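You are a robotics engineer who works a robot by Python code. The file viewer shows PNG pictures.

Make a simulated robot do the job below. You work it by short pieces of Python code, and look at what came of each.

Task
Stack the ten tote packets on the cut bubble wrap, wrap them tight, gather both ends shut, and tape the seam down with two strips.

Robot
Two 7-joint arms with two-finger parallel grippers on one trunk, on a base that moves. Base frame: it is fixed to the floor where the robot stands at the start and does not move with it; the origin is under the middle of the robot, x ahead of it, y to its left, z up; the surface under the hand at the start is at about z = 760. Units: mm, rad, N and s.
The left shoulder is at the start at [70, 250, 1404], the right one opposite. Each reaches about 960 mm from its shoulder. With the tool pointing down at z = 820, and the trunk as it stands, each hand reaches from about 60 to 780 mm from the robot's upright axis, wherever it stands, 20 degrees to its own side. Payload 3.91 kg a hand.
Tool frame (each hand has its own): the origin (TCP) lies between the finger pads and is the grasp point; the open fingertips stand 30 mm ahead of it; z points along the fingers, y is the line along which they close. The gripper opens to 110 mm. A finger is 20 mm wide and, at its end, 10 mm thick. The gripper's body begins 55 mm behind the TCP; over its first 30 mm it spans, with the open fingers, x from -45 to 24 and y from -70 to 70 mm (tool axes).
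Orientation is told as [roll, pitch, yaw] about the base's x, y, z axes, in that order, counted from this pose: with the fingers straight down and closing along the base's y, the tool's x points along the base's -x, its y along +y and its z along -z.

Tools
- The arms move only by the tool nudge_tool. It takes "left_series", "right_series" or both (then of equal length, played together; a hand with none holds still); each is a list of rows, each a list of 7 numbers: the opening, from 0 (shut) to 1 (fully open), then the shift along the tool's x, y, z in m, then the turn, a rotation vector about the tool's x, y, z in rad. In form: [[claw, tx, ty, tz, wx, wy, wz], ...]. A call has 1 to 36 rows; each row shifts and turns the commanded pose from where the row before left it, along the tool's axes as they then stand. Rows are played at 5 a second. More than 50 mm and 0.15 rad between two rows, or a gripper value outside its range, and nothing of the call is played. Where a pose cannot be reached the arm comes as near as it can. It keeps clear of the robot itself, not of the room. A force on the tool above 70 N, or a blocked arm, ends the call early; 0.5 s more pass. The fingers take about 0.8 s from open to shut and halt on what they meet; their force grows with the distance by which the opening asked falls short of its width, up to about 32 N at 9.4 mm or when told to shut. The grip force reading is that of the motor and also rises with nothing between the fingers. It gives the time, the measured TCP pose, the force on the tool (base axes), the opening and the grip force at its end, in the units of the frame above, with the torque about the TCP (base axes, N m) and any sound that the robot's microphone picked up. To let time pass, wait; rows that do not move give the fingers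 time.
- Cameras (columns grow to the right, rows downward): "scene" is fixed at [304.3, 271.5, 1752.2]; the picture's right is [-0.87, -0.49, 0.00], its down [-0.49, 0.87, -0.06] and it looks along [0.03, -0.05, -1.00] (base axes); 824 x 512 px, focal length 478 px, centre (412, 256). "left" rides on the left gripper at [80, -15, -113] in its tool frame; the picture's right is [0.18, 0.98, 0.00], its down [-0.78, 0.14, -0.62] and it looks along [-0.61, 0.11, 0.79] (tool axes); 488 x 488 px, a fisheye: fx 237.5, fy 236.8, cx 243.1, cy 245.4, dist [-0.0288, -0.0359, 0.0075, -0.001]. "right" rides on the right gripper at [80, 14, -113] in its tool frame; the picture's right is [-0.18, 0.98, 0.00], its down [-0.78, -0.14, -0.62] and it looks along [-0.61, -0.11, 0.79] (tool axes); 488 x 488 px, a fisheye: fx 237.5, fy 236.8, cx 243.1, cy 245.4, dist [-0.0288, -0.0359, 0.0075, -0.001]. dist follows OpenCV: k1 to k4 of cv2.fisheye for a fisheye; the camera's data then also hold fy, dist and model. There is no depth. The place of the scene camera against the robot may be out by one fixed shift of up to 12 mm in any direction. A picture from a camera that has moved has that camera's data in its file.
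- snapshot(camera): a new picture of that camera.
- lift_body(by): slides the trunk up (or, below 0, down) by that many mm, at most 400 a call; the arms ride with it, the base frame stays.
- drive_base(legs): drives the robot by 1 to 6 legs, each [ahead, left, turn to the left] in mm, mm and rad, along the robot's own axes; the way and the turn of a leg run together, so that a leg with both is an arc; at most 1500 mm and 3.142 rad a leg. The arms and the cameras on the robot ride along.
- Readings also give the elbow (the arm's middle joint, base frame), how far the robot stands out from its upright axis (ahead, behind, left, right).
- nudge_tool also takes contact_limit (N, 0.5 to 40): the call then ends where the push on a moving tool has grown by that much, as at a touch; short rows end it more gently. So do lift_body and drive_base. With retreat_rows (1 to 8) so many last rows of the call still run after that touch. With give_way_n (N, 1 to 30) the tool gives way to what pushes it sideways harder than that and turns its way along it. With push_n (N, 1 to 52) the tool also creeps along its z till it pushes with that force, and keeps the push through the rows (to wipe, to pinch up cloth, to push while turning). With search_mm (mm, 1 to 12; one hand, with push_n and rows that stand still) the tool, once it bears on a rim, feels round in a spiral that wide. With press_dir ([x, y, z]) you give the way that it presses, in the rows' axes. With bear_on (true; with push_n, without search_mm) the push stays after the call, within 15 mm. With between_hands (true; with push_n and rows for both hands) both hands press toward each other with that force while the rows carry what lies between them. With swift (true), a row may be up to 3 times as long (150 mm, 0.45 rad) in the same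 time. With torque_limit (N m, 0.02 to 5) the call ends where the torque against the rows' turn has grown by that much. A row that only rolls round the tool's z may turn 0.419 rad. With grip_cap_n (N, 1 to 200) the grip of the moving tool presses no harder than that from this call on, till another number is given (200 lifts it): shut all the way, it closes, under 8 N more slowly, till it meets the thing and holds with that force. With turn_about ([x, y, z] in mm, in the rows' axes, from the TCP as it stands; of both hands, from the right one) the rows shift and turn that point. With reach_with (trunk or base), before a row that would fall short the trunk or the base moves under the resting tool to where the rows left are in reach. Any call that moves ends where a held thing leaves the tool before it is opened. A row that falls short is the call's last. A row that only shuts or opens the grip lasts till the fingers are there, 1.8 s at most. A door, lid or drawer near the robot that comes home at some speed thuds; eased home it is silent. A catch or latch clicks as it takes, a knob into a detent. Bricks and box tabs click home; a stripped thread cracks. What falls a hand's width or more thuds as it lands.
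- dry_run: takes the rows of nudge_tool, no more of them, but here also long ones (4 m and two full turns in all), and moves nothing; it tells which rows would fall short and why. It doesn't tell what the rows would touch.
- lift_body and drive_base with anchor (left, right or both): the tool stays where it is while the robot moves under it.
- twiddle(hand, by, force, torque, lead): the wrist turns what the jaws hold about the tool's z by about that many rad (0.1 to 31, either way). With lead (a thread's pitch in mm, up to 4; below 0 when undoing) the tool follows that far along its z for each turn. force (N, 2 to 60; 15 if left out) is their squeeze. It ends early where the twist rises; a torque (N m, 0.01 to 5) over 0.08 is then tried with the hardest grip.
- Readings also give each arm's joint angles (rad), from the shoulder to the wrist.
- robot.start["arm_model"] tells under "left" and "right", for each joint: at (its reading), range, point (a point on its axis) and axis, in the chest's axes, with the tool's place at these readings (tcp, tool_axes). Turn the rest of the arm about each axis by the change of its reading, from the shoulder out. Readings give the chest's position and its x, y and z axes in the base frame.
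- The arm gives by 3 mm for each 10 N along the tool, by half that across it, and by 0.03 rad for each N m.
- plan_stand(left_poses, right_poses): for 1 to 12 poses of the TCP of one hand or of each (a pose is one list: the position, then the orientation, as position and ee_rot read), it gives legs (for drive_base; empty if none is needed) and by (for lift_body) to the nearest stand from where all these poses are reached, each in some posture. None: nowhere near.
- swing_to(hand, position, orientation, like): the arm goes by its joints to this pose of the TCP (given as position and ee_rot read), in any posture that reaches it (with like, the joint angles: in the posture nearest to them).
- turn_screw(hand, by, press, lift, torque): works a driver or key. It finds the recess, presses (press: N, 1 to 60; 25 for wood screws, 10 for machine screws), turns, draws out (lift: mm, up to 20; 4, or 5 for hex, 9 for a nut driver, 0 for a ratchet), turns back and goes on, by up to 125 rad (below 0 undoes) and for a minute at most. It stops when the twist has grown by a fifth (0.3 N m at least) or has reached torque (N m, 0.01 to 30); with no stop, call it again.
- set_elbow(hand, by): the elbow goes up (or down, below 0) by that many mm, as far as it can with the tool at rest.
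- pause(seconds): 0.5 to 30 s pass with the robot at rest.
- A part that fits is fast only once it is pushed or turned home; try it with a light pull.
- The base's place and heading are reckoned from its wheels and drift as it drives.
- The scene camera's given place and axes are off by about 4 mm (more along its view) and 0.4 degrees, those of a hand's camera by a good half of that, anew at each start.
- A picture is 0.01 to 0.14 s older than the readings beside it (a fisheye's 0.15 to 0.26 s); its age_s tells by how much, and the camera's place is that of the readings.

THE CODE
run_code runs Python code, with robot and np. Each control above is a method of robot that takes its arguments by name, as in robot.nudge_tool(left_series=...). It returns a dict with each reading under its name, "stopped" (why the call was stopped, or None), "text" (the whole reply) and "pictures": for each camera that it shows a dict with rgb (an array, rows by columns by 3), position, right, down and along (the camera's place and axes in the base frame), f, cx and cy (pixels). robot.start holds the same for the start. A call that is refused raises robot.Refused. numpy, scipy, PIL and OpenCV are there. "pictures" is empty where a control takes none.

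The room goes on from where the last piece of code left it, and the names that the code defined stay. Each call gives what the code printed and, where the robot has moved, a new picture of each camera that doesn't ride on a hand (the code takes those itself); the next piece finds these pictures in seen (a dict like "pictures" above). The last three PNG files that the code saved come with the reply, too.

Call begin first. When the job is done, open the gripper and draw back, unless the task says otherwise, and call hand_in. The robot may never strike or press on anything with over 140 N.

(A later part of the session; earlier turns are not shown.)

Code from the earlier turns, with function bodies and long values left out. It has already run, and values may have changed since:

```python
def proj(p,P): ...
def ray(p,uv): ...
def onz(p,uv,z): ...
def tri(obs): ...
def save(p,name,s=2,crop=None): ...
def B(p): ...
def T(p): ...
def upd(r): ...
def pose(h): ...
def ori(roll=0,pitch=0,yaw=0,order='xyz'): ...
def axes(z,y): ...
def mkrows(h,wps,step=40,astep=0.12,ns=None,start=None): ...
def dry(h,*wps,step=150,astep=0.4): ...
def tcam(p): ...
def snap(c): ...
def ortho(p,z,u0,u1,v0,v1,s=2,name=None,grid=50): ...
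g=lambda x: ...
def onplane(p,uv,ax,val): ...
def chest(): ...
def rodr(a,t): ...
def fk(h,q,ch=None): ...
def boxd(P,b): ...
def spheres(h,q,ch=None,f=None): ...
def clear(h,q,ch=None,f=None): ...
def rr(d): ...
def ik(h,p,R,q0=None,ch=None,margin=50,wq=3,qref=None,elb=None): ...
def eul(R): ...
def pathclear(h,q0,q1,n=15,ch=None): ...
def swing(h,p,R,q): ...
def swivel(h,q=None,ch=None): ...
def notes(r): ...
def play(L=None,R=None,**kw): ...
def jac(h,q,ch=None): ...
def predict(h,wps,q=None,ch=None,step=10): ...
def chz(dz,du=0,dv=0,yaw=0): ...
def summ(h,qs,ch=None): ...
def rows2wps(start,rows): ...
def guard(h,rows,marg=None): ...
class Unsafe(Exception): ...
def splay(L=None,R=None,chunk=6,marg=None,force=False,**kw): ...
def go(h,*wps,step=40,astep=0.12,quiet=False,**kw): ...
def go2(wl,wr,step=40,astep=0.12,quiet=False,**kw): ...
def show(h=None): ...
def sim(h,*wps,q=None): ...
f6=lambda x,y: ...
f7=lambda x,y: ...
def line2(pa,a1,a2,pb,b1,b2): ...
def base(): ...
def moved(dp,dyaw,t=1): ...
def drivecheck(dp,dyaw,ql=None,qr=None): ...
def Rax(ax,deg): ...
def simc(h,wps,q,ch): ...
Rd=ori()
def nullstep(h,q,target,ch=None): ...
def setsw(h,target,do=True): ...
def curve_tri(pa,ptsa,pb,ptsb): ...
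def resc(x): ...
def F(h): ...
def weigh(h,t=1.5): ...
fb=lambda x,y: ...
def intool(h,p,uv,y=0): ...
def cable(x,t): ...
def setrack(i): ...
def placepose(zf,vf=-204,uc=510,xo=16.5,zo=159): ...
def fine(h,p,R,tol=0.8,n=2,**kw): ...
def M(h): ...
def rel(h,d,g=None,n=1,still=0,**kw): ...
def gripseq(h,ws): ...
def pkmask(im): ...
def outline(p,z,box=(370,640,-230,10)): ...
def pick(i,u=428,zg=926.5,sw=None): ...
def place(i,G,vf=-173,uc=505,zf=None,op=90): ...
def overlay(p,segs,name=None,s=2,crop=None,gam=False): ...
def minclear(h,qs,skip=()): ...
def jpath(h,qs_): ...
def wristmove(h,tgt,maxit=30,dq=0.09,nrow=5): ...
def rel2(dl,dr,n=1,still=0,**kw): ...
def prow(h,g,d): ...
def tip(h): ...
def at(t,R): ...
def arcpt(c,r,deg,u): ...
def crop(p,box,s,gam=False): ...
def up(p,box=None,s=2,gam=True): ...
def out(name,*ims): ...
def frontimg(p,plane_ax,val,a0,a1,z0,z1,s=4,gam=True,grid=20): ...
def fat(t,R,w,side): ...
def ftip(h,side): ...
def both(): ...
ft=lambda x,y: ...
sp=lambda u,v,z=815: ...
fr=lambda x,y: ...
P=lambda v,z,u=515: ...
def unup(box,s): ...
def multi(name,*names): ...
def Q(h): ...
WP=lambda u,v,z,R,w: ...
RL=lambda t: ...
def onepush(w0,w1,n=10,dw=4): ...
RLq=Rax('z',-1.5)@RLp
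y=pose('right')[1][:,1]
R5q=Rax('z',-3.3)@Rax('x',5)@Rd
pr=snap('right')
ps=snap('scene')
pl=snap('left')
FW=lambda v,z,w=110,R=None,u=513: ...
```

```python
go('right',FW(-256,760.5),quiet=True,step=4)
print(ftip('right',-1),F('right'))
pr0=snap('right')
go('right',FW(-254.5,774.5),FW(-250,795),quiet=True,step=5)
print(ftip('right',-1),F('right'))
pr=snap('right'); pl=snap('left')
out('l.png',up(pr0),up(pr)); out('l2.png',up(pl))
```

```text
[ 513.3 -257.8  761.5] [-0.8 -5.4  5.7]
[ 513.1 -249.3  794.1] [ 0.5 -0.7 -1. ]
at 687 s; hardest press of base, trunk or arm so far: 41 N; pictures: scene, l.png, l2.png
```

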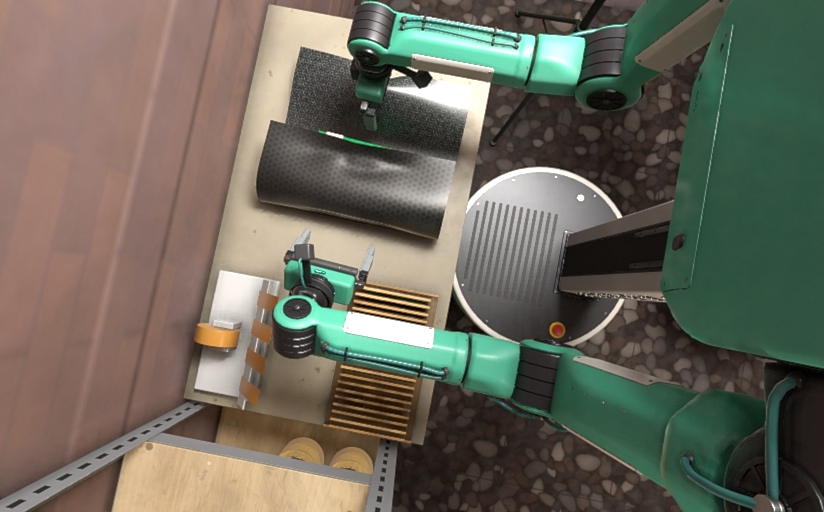

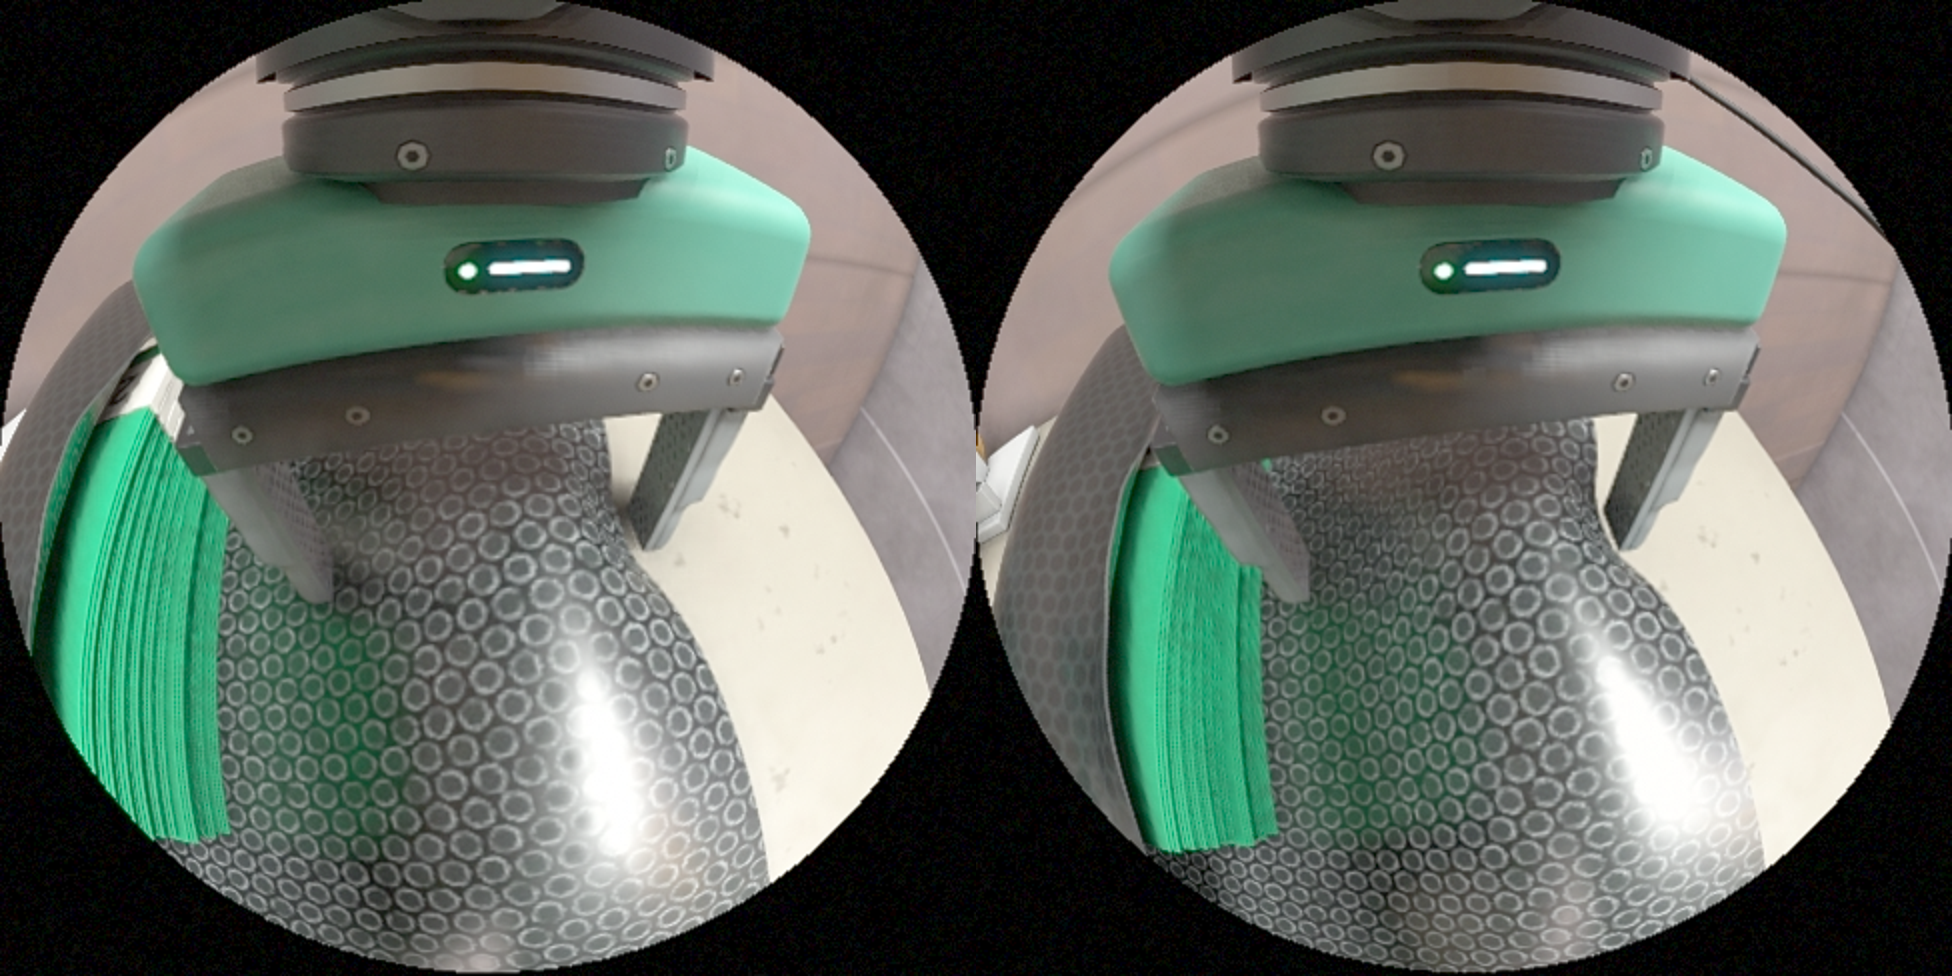

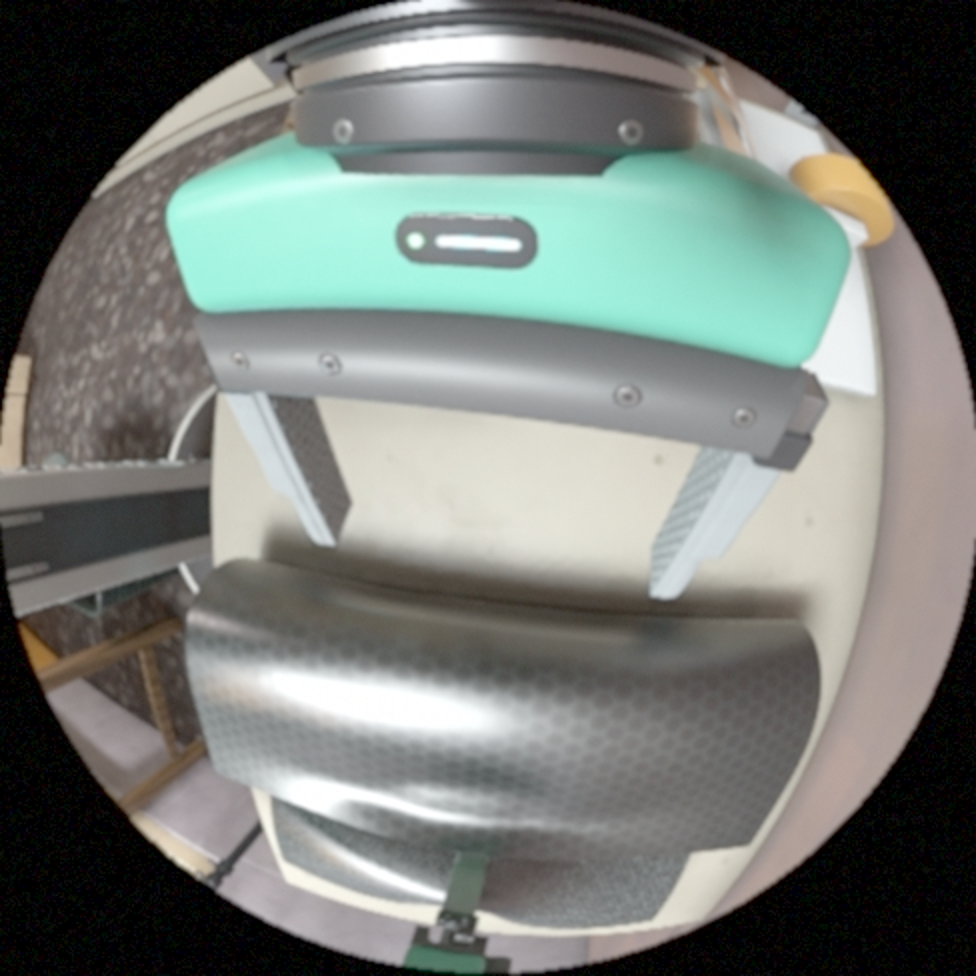

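```python
go('right',FW(-246,815,104),FW(-238,838,92),quiet=True,step=6)
print(ftip('right',-1),F('right'))
pr=snap('right'); pl=snap('left')
out('l.png',up(pr),up(pl))
```

```text
[ 513.8 -236.4  836. ] [-0.8  0.2  0.9]
at 690 s; hardest press of base, trunk or arm so far: 41 N; pictures: scene, l.png
```

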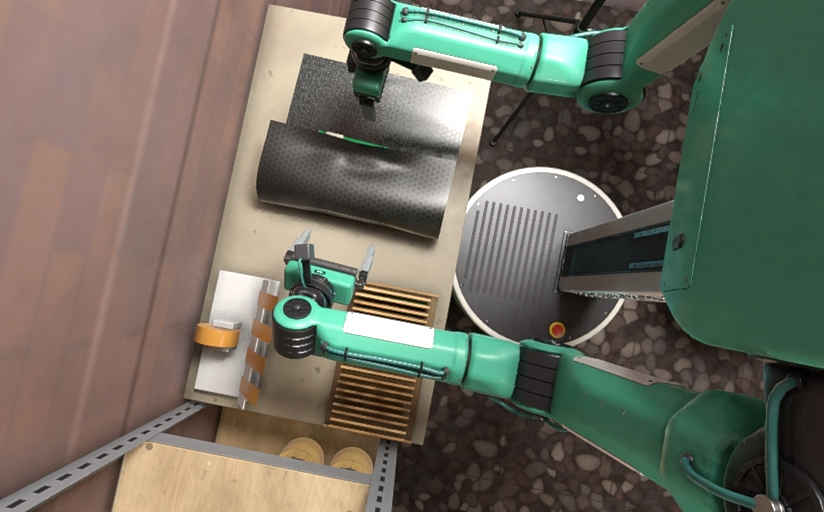

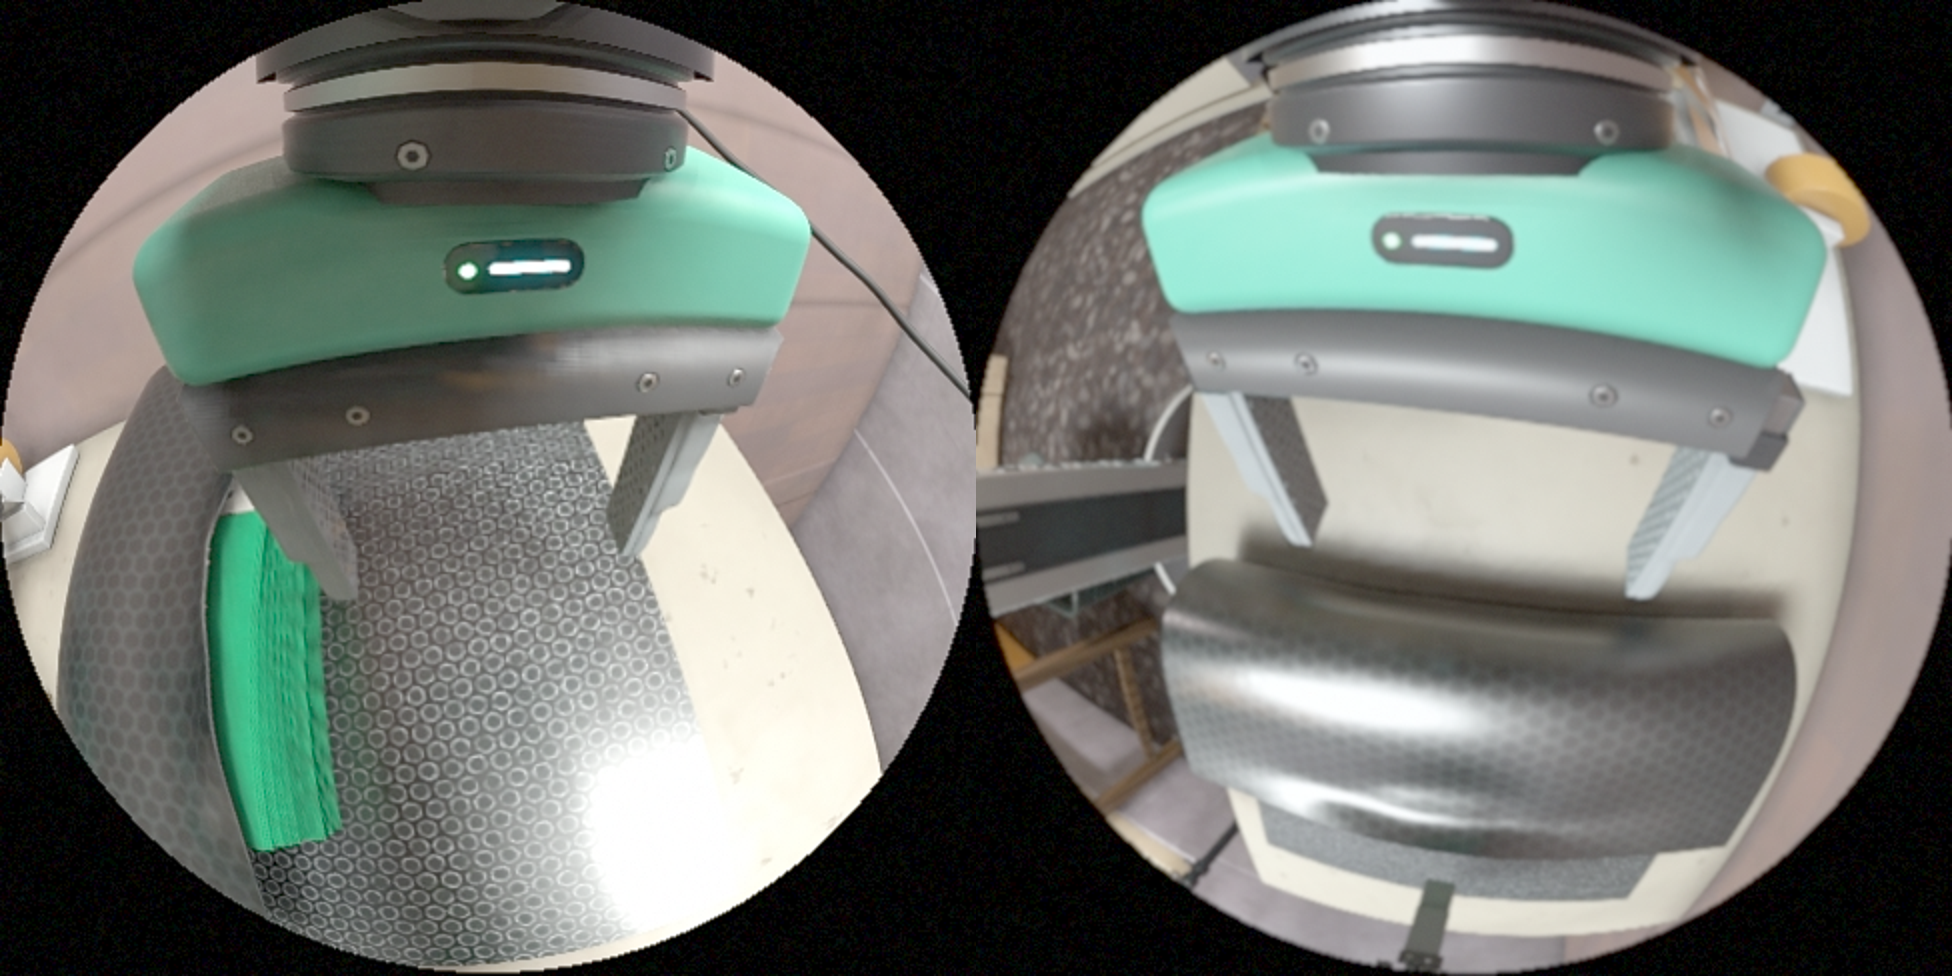

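```python
print(np.round(onz(pr,unup(None,2)((650,580)) if False else (488-650/2,488-580/2),763)))
go('right',FW(-281,800,110),FW(-281,772,110),quiet=True)
fine('right',FW(-281,764)[0],R5q)
pr0=snap('right')
_=ortho(pr0,763,440,600,-320,-200,4,'a.png',20)
```

```text
[ 520. -271.  763.]
at 692 s; hardest press of base, trunk or arm so far: 41 N; pictures: scene, a.png
```

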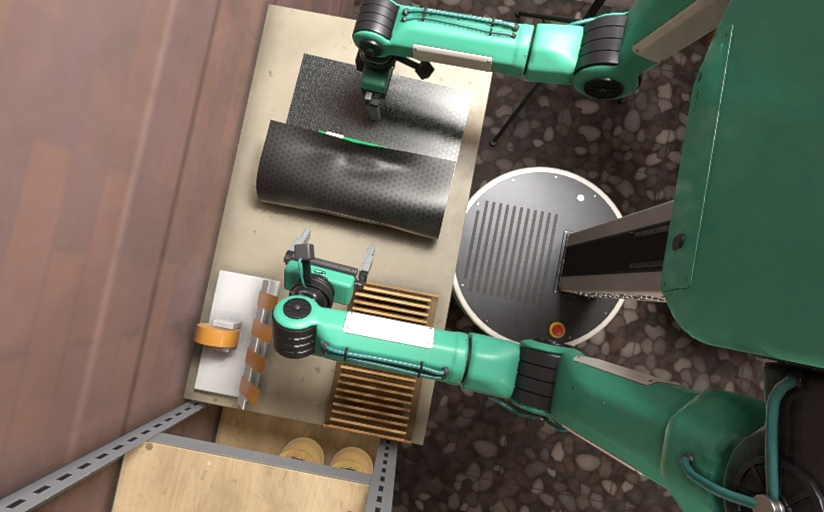

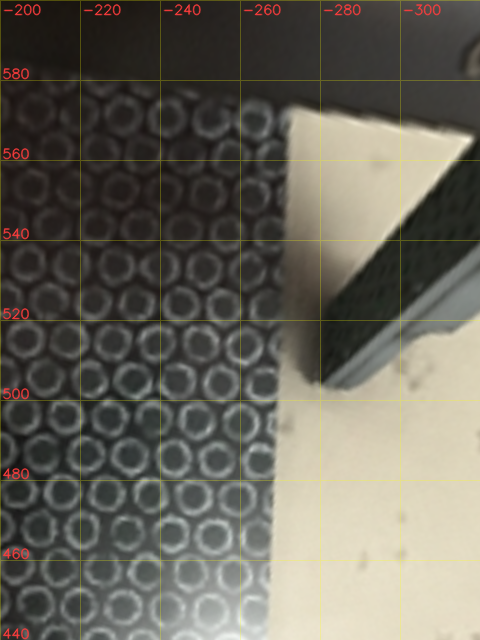

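```python
go('right',FW(-279,760.8),quiet=True,step=2)
go('right',FW(-255,760.8),quiet=True,step=4)
print(ftip('right',-1),F('right'))
go('right',FW(-253,774.5),FW(-248,795),quiet=True,step=5)
pr0=snap('right')
go('right',FW(-238,812,100),quiet=True,step=5)
print(ftip('right',-1),F('right'))
pr=snap('right'); pl=snap('left')
out('l.png',up(pr0),up(pr)); out('l2.png',up(pl))
```

```text
[ 513.2 -252.8  761. ] [-1.  -1.7  2.9]
[ 514.2 -238.6  810.9] [ 0.3 -0.7 -0.6]
at 699 s; hardest press of base, trunk or arm so far: 41 N; pictures: scene, l.png, l2.png
```

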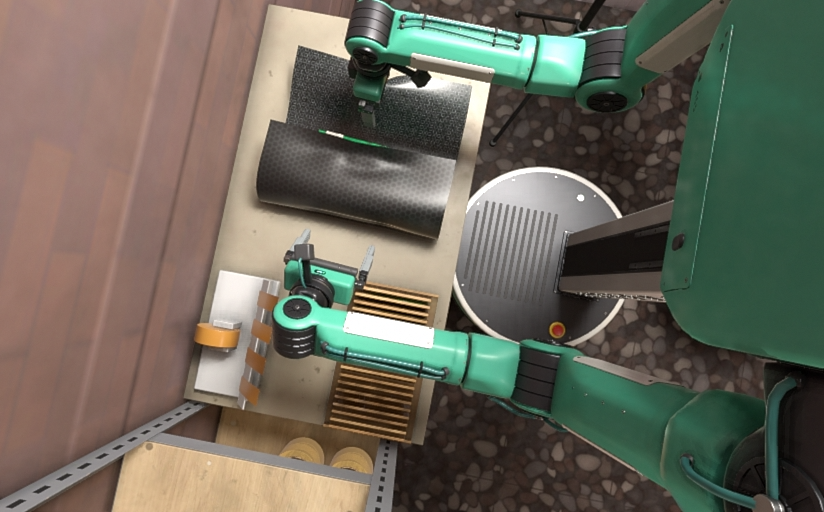

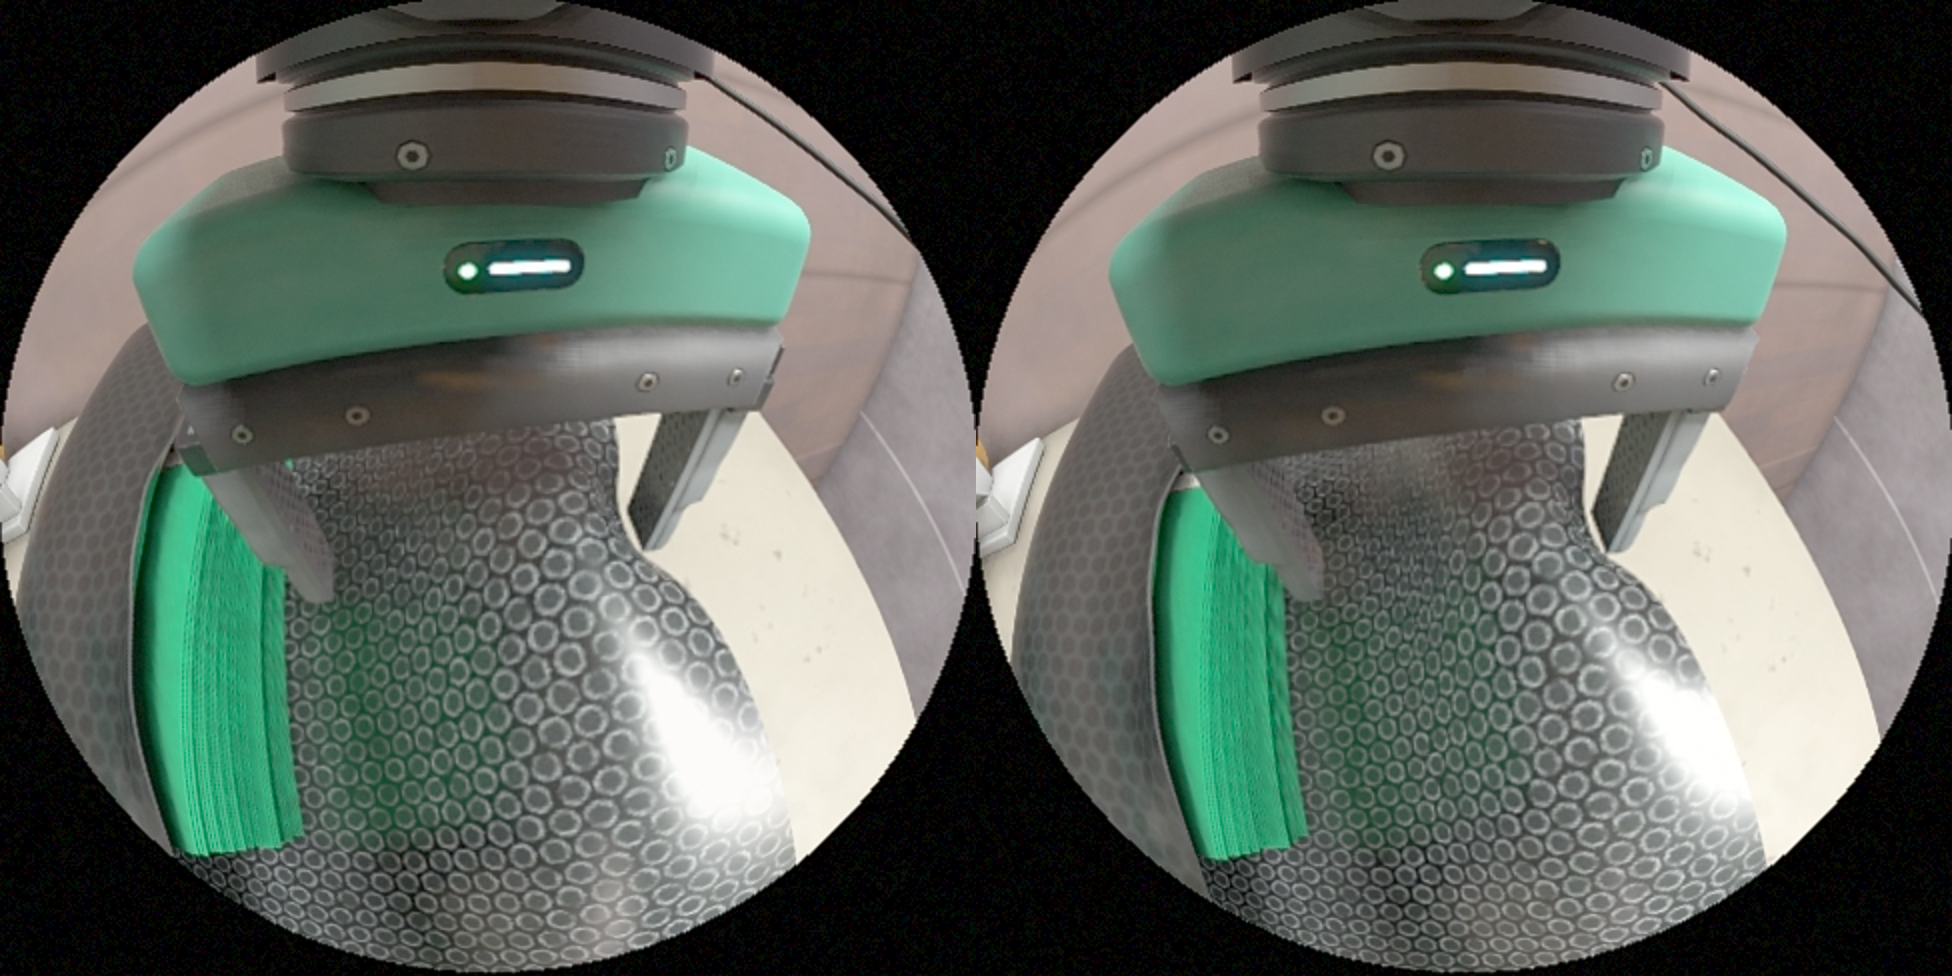

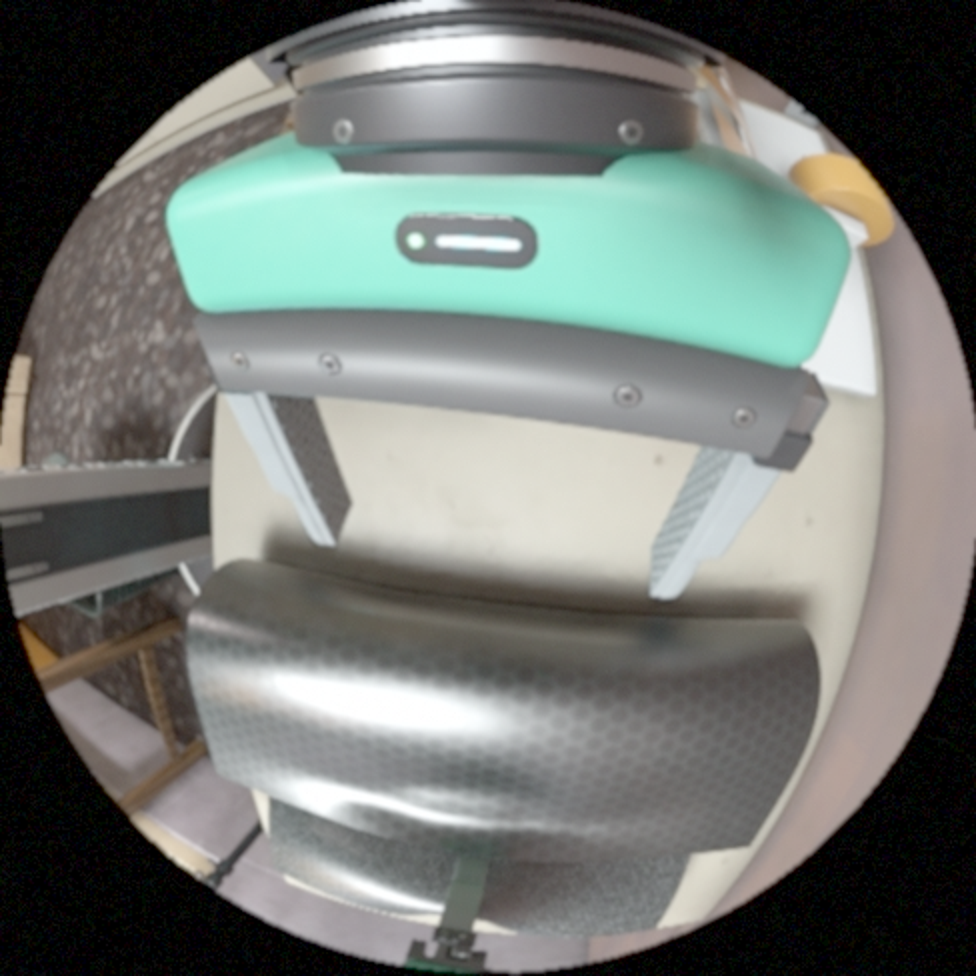

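```python
go('right',FW(-230,824,96),FW(-221,835,92),quiet=True,step=5)
pr0=snap('right')
print(ftip('right',-1),F('right'))
pl=snap('left')
out('l.png',up(pr0),up(pl))
```

```text
[ 513.7 -222.   835.5] [ 0.6 -0.3 -0.1]
at 701 s; hardest press of base, trunk or arm so far: 41 N; pictures: scene, l.png
```

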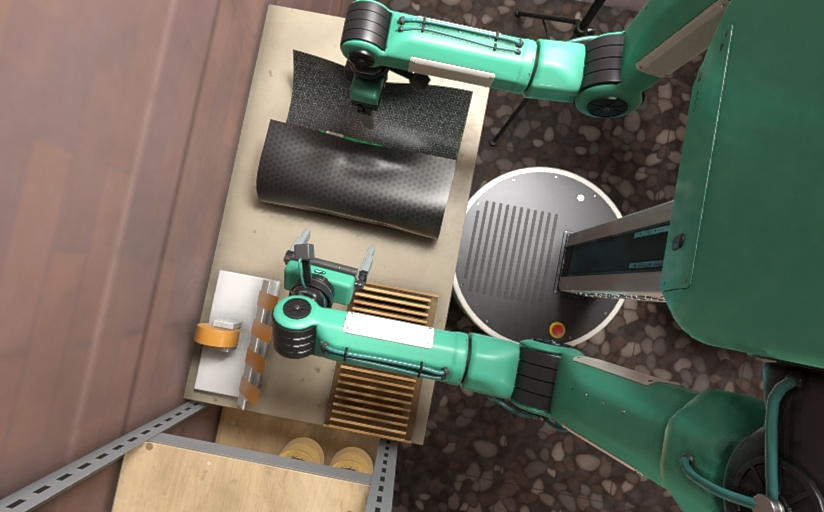

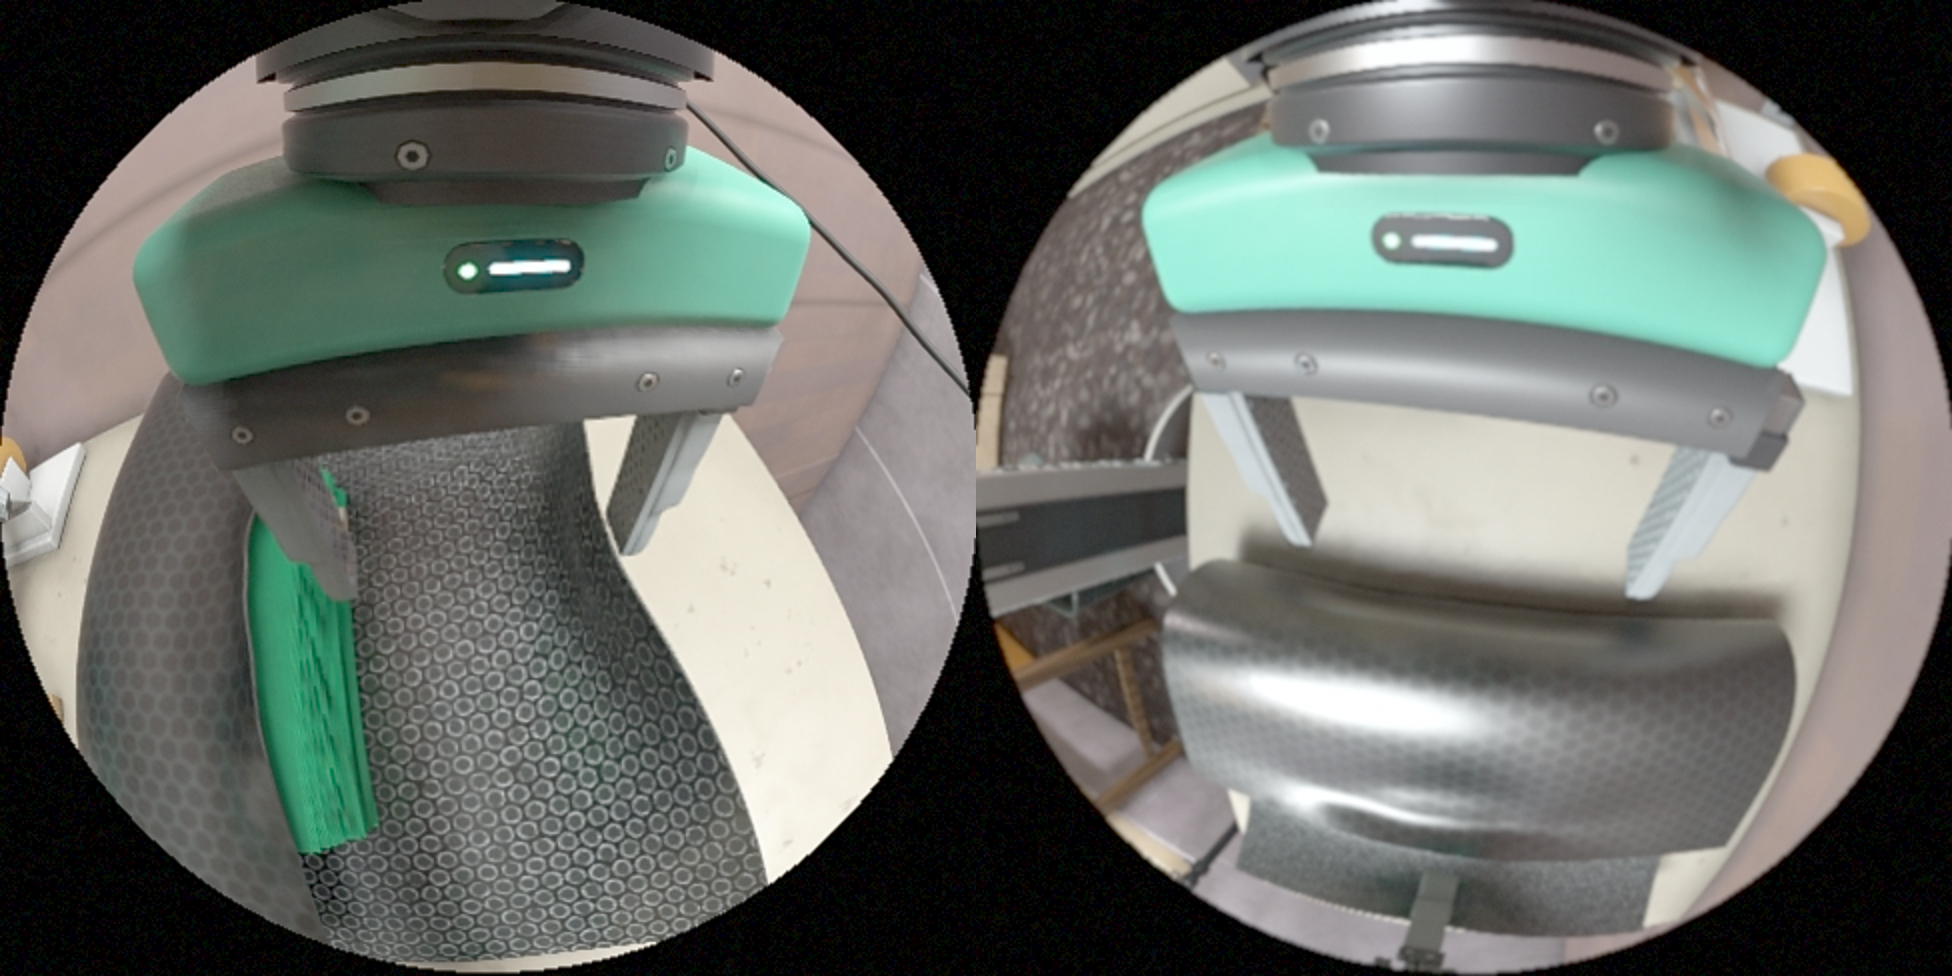

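```python
go('right',FW(-208,833,78),FW(-194,834,64),quiet=True,step=4)
pr0=snap('right')
print(ftip('right',-1),F('right'))
pl=snap('left')
out('l.png',up(pr0),up(pl))
```

```text
[ 511.2 -193.   834.5] [-0.4 -0.3 -0.2]
at 703 s; hardest press of base, trunk or arm so far: 41 N; pictures: scene, l.png
```

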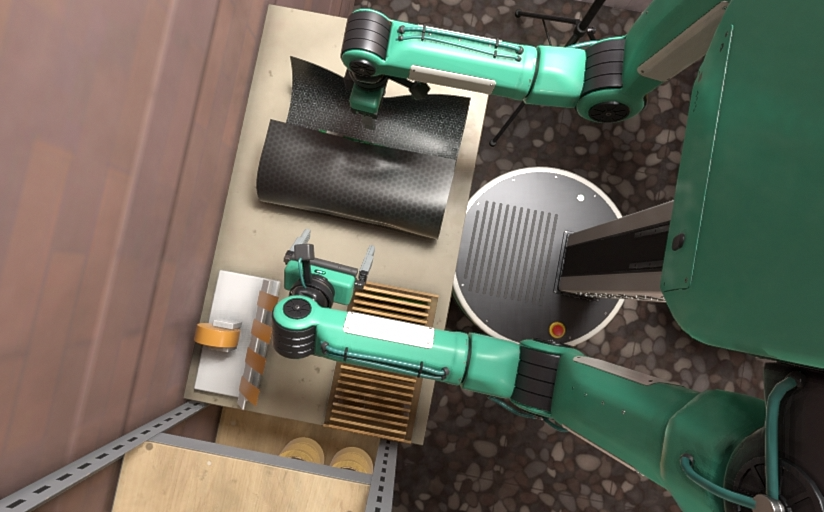

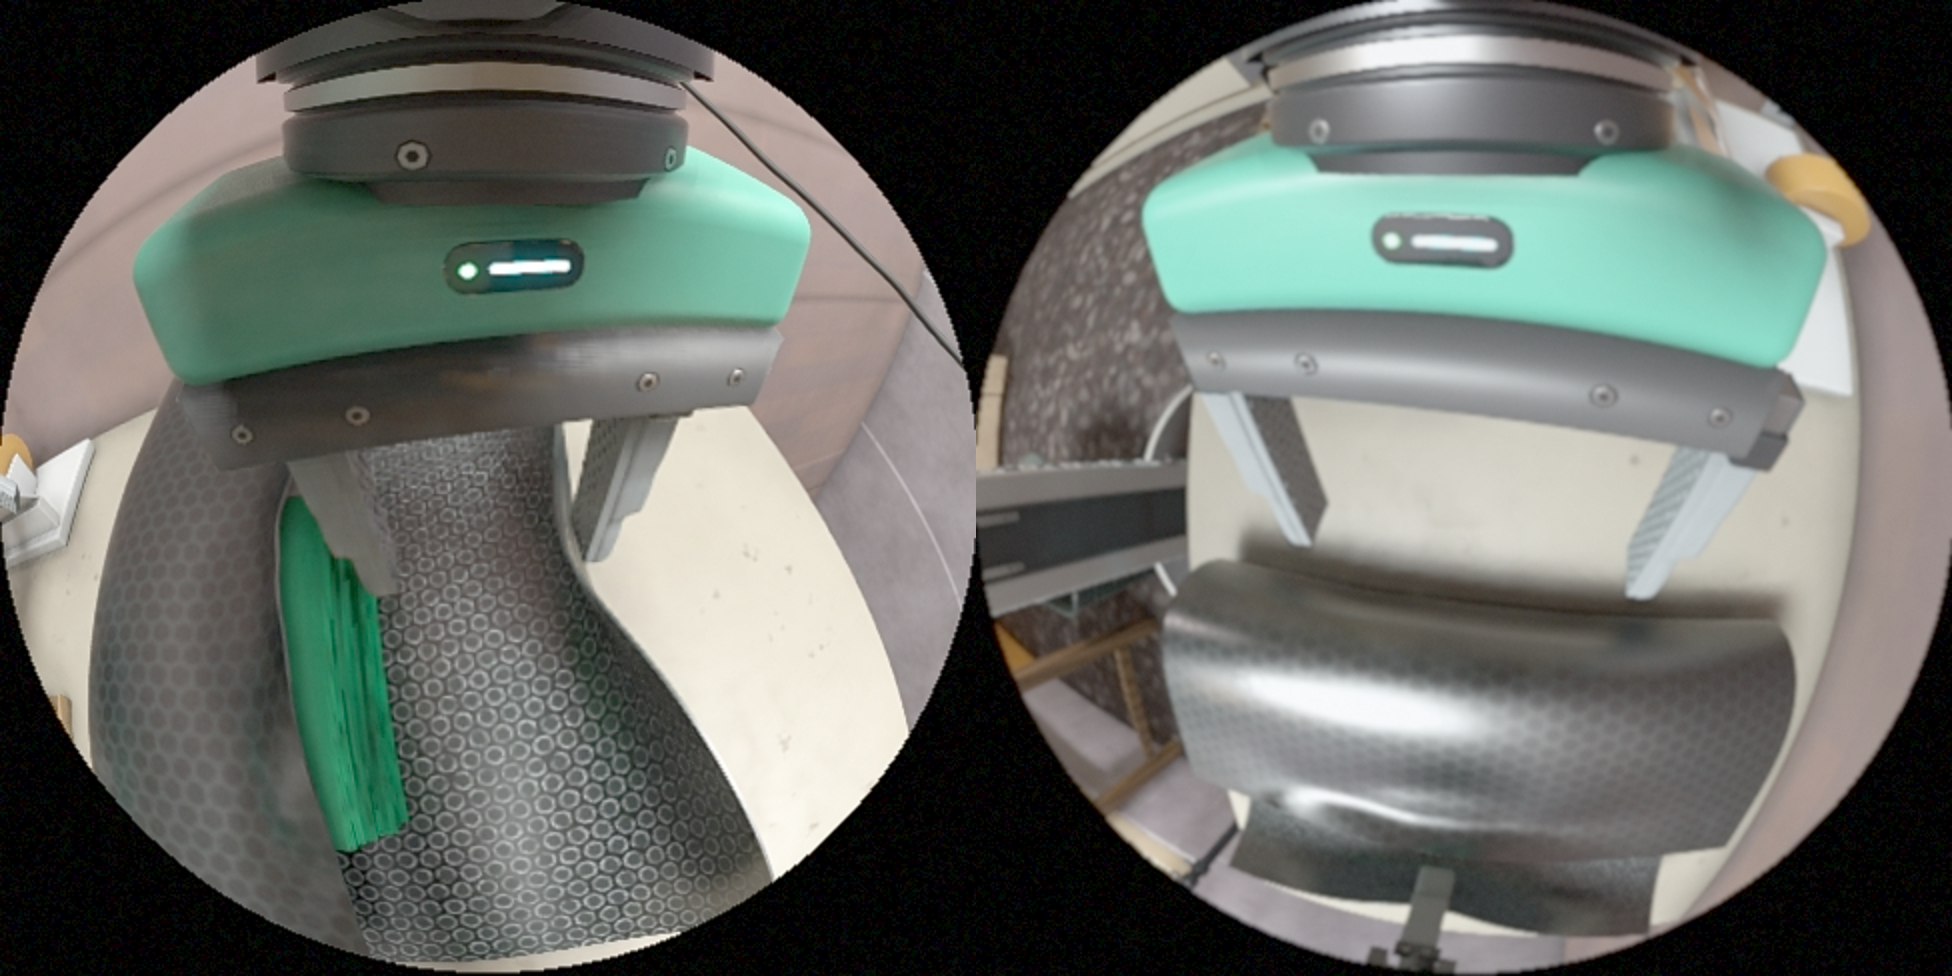

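```python
go('right',FW(-192,832,64,u=528),FW(-190,830,62,u=498),FW(-188,828,60,u=528),FW(-186,828,58,u=513),quiet=True,step=10)
pr0=snap('right')
print(ftip('right',-1),F('right'))
pl=snap('left')
out('l.png',up(pr0),up(pl))
```

```text
[ 515.3 -186.7  827.7] [-0.5 -0.3 -0.3]
at 707 s; hardest press of base, trunk or arm so far: 41 N; pictures: scene, l.png
```

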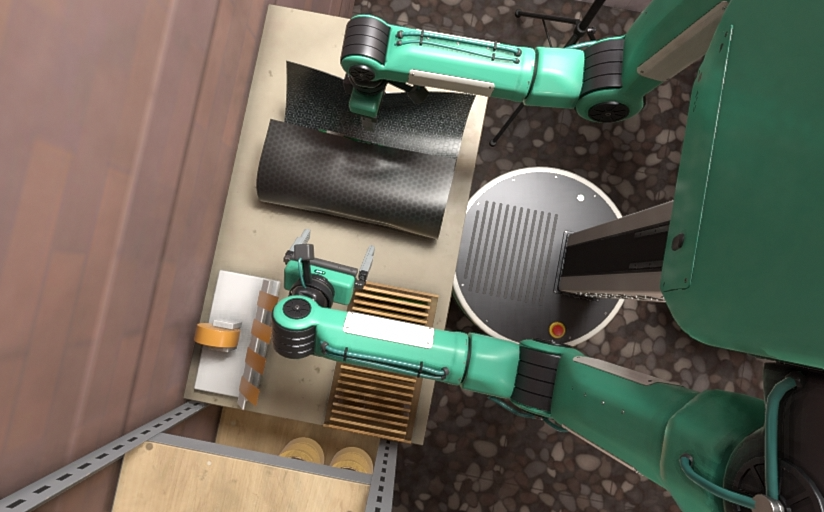

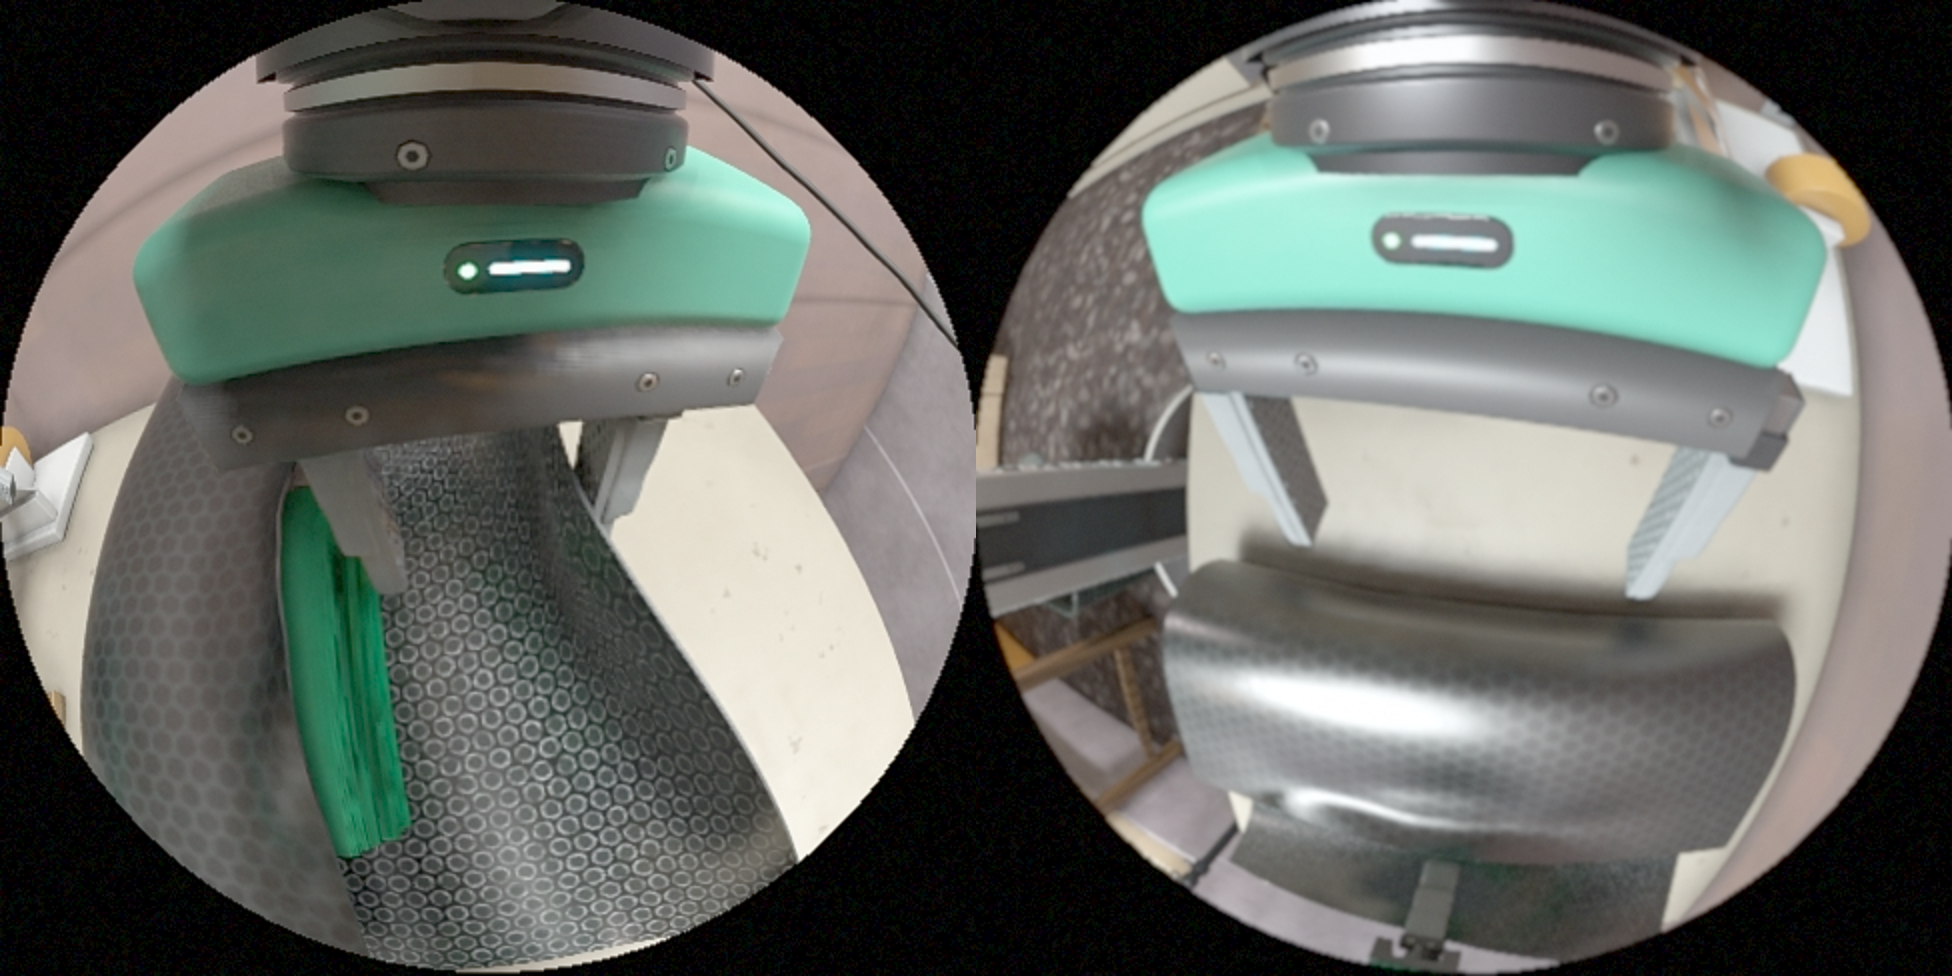

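```python
print(np.round(onplane(pr0,(488-582/2,488-483/2),1,-188)))
Rt=lambda t: Rax('z',-3.3)@Rax('x',t)@Rd
sim('right',FW(-170,856,58,u=515),FW(-110,886,60,Rt(3),u=518),FW(-62,868,64,Rt(0),u=521))
go('right',FW(-172,856,58,u=515),FW(-142,876,58,Rt(4),u=516),FW(-110,886,60,Rt(3),u=518),FW(-84,882,62,Rt(1),u=520),FW(-66,870,64,Rt(0),u=521),quiet=True,step=10)
pr0=snap('right')
print(ftip('right',-1),F('right'))
pl=snap('left')
out('l.png',up(pr0),up(pl))
```

```text
[ 515. -188.  859.]
right {'soft': 73, 'soft2': 92} lim [1.28, 0.1, 2.36, 0.98, 2.61, 0.28, 2.69] q [0.2, -0.3, -0.21, 1.39, -0.25, -1.66, 0.31] elb [ 165.4 -126.4 1074.3] -17.6
[520.1 -65.3 871.7] [-0.2  0.2 -0.3]
at 714 s; hardest press of base, trunk or arm so far: 41 N; pictures: scene, l.png
```

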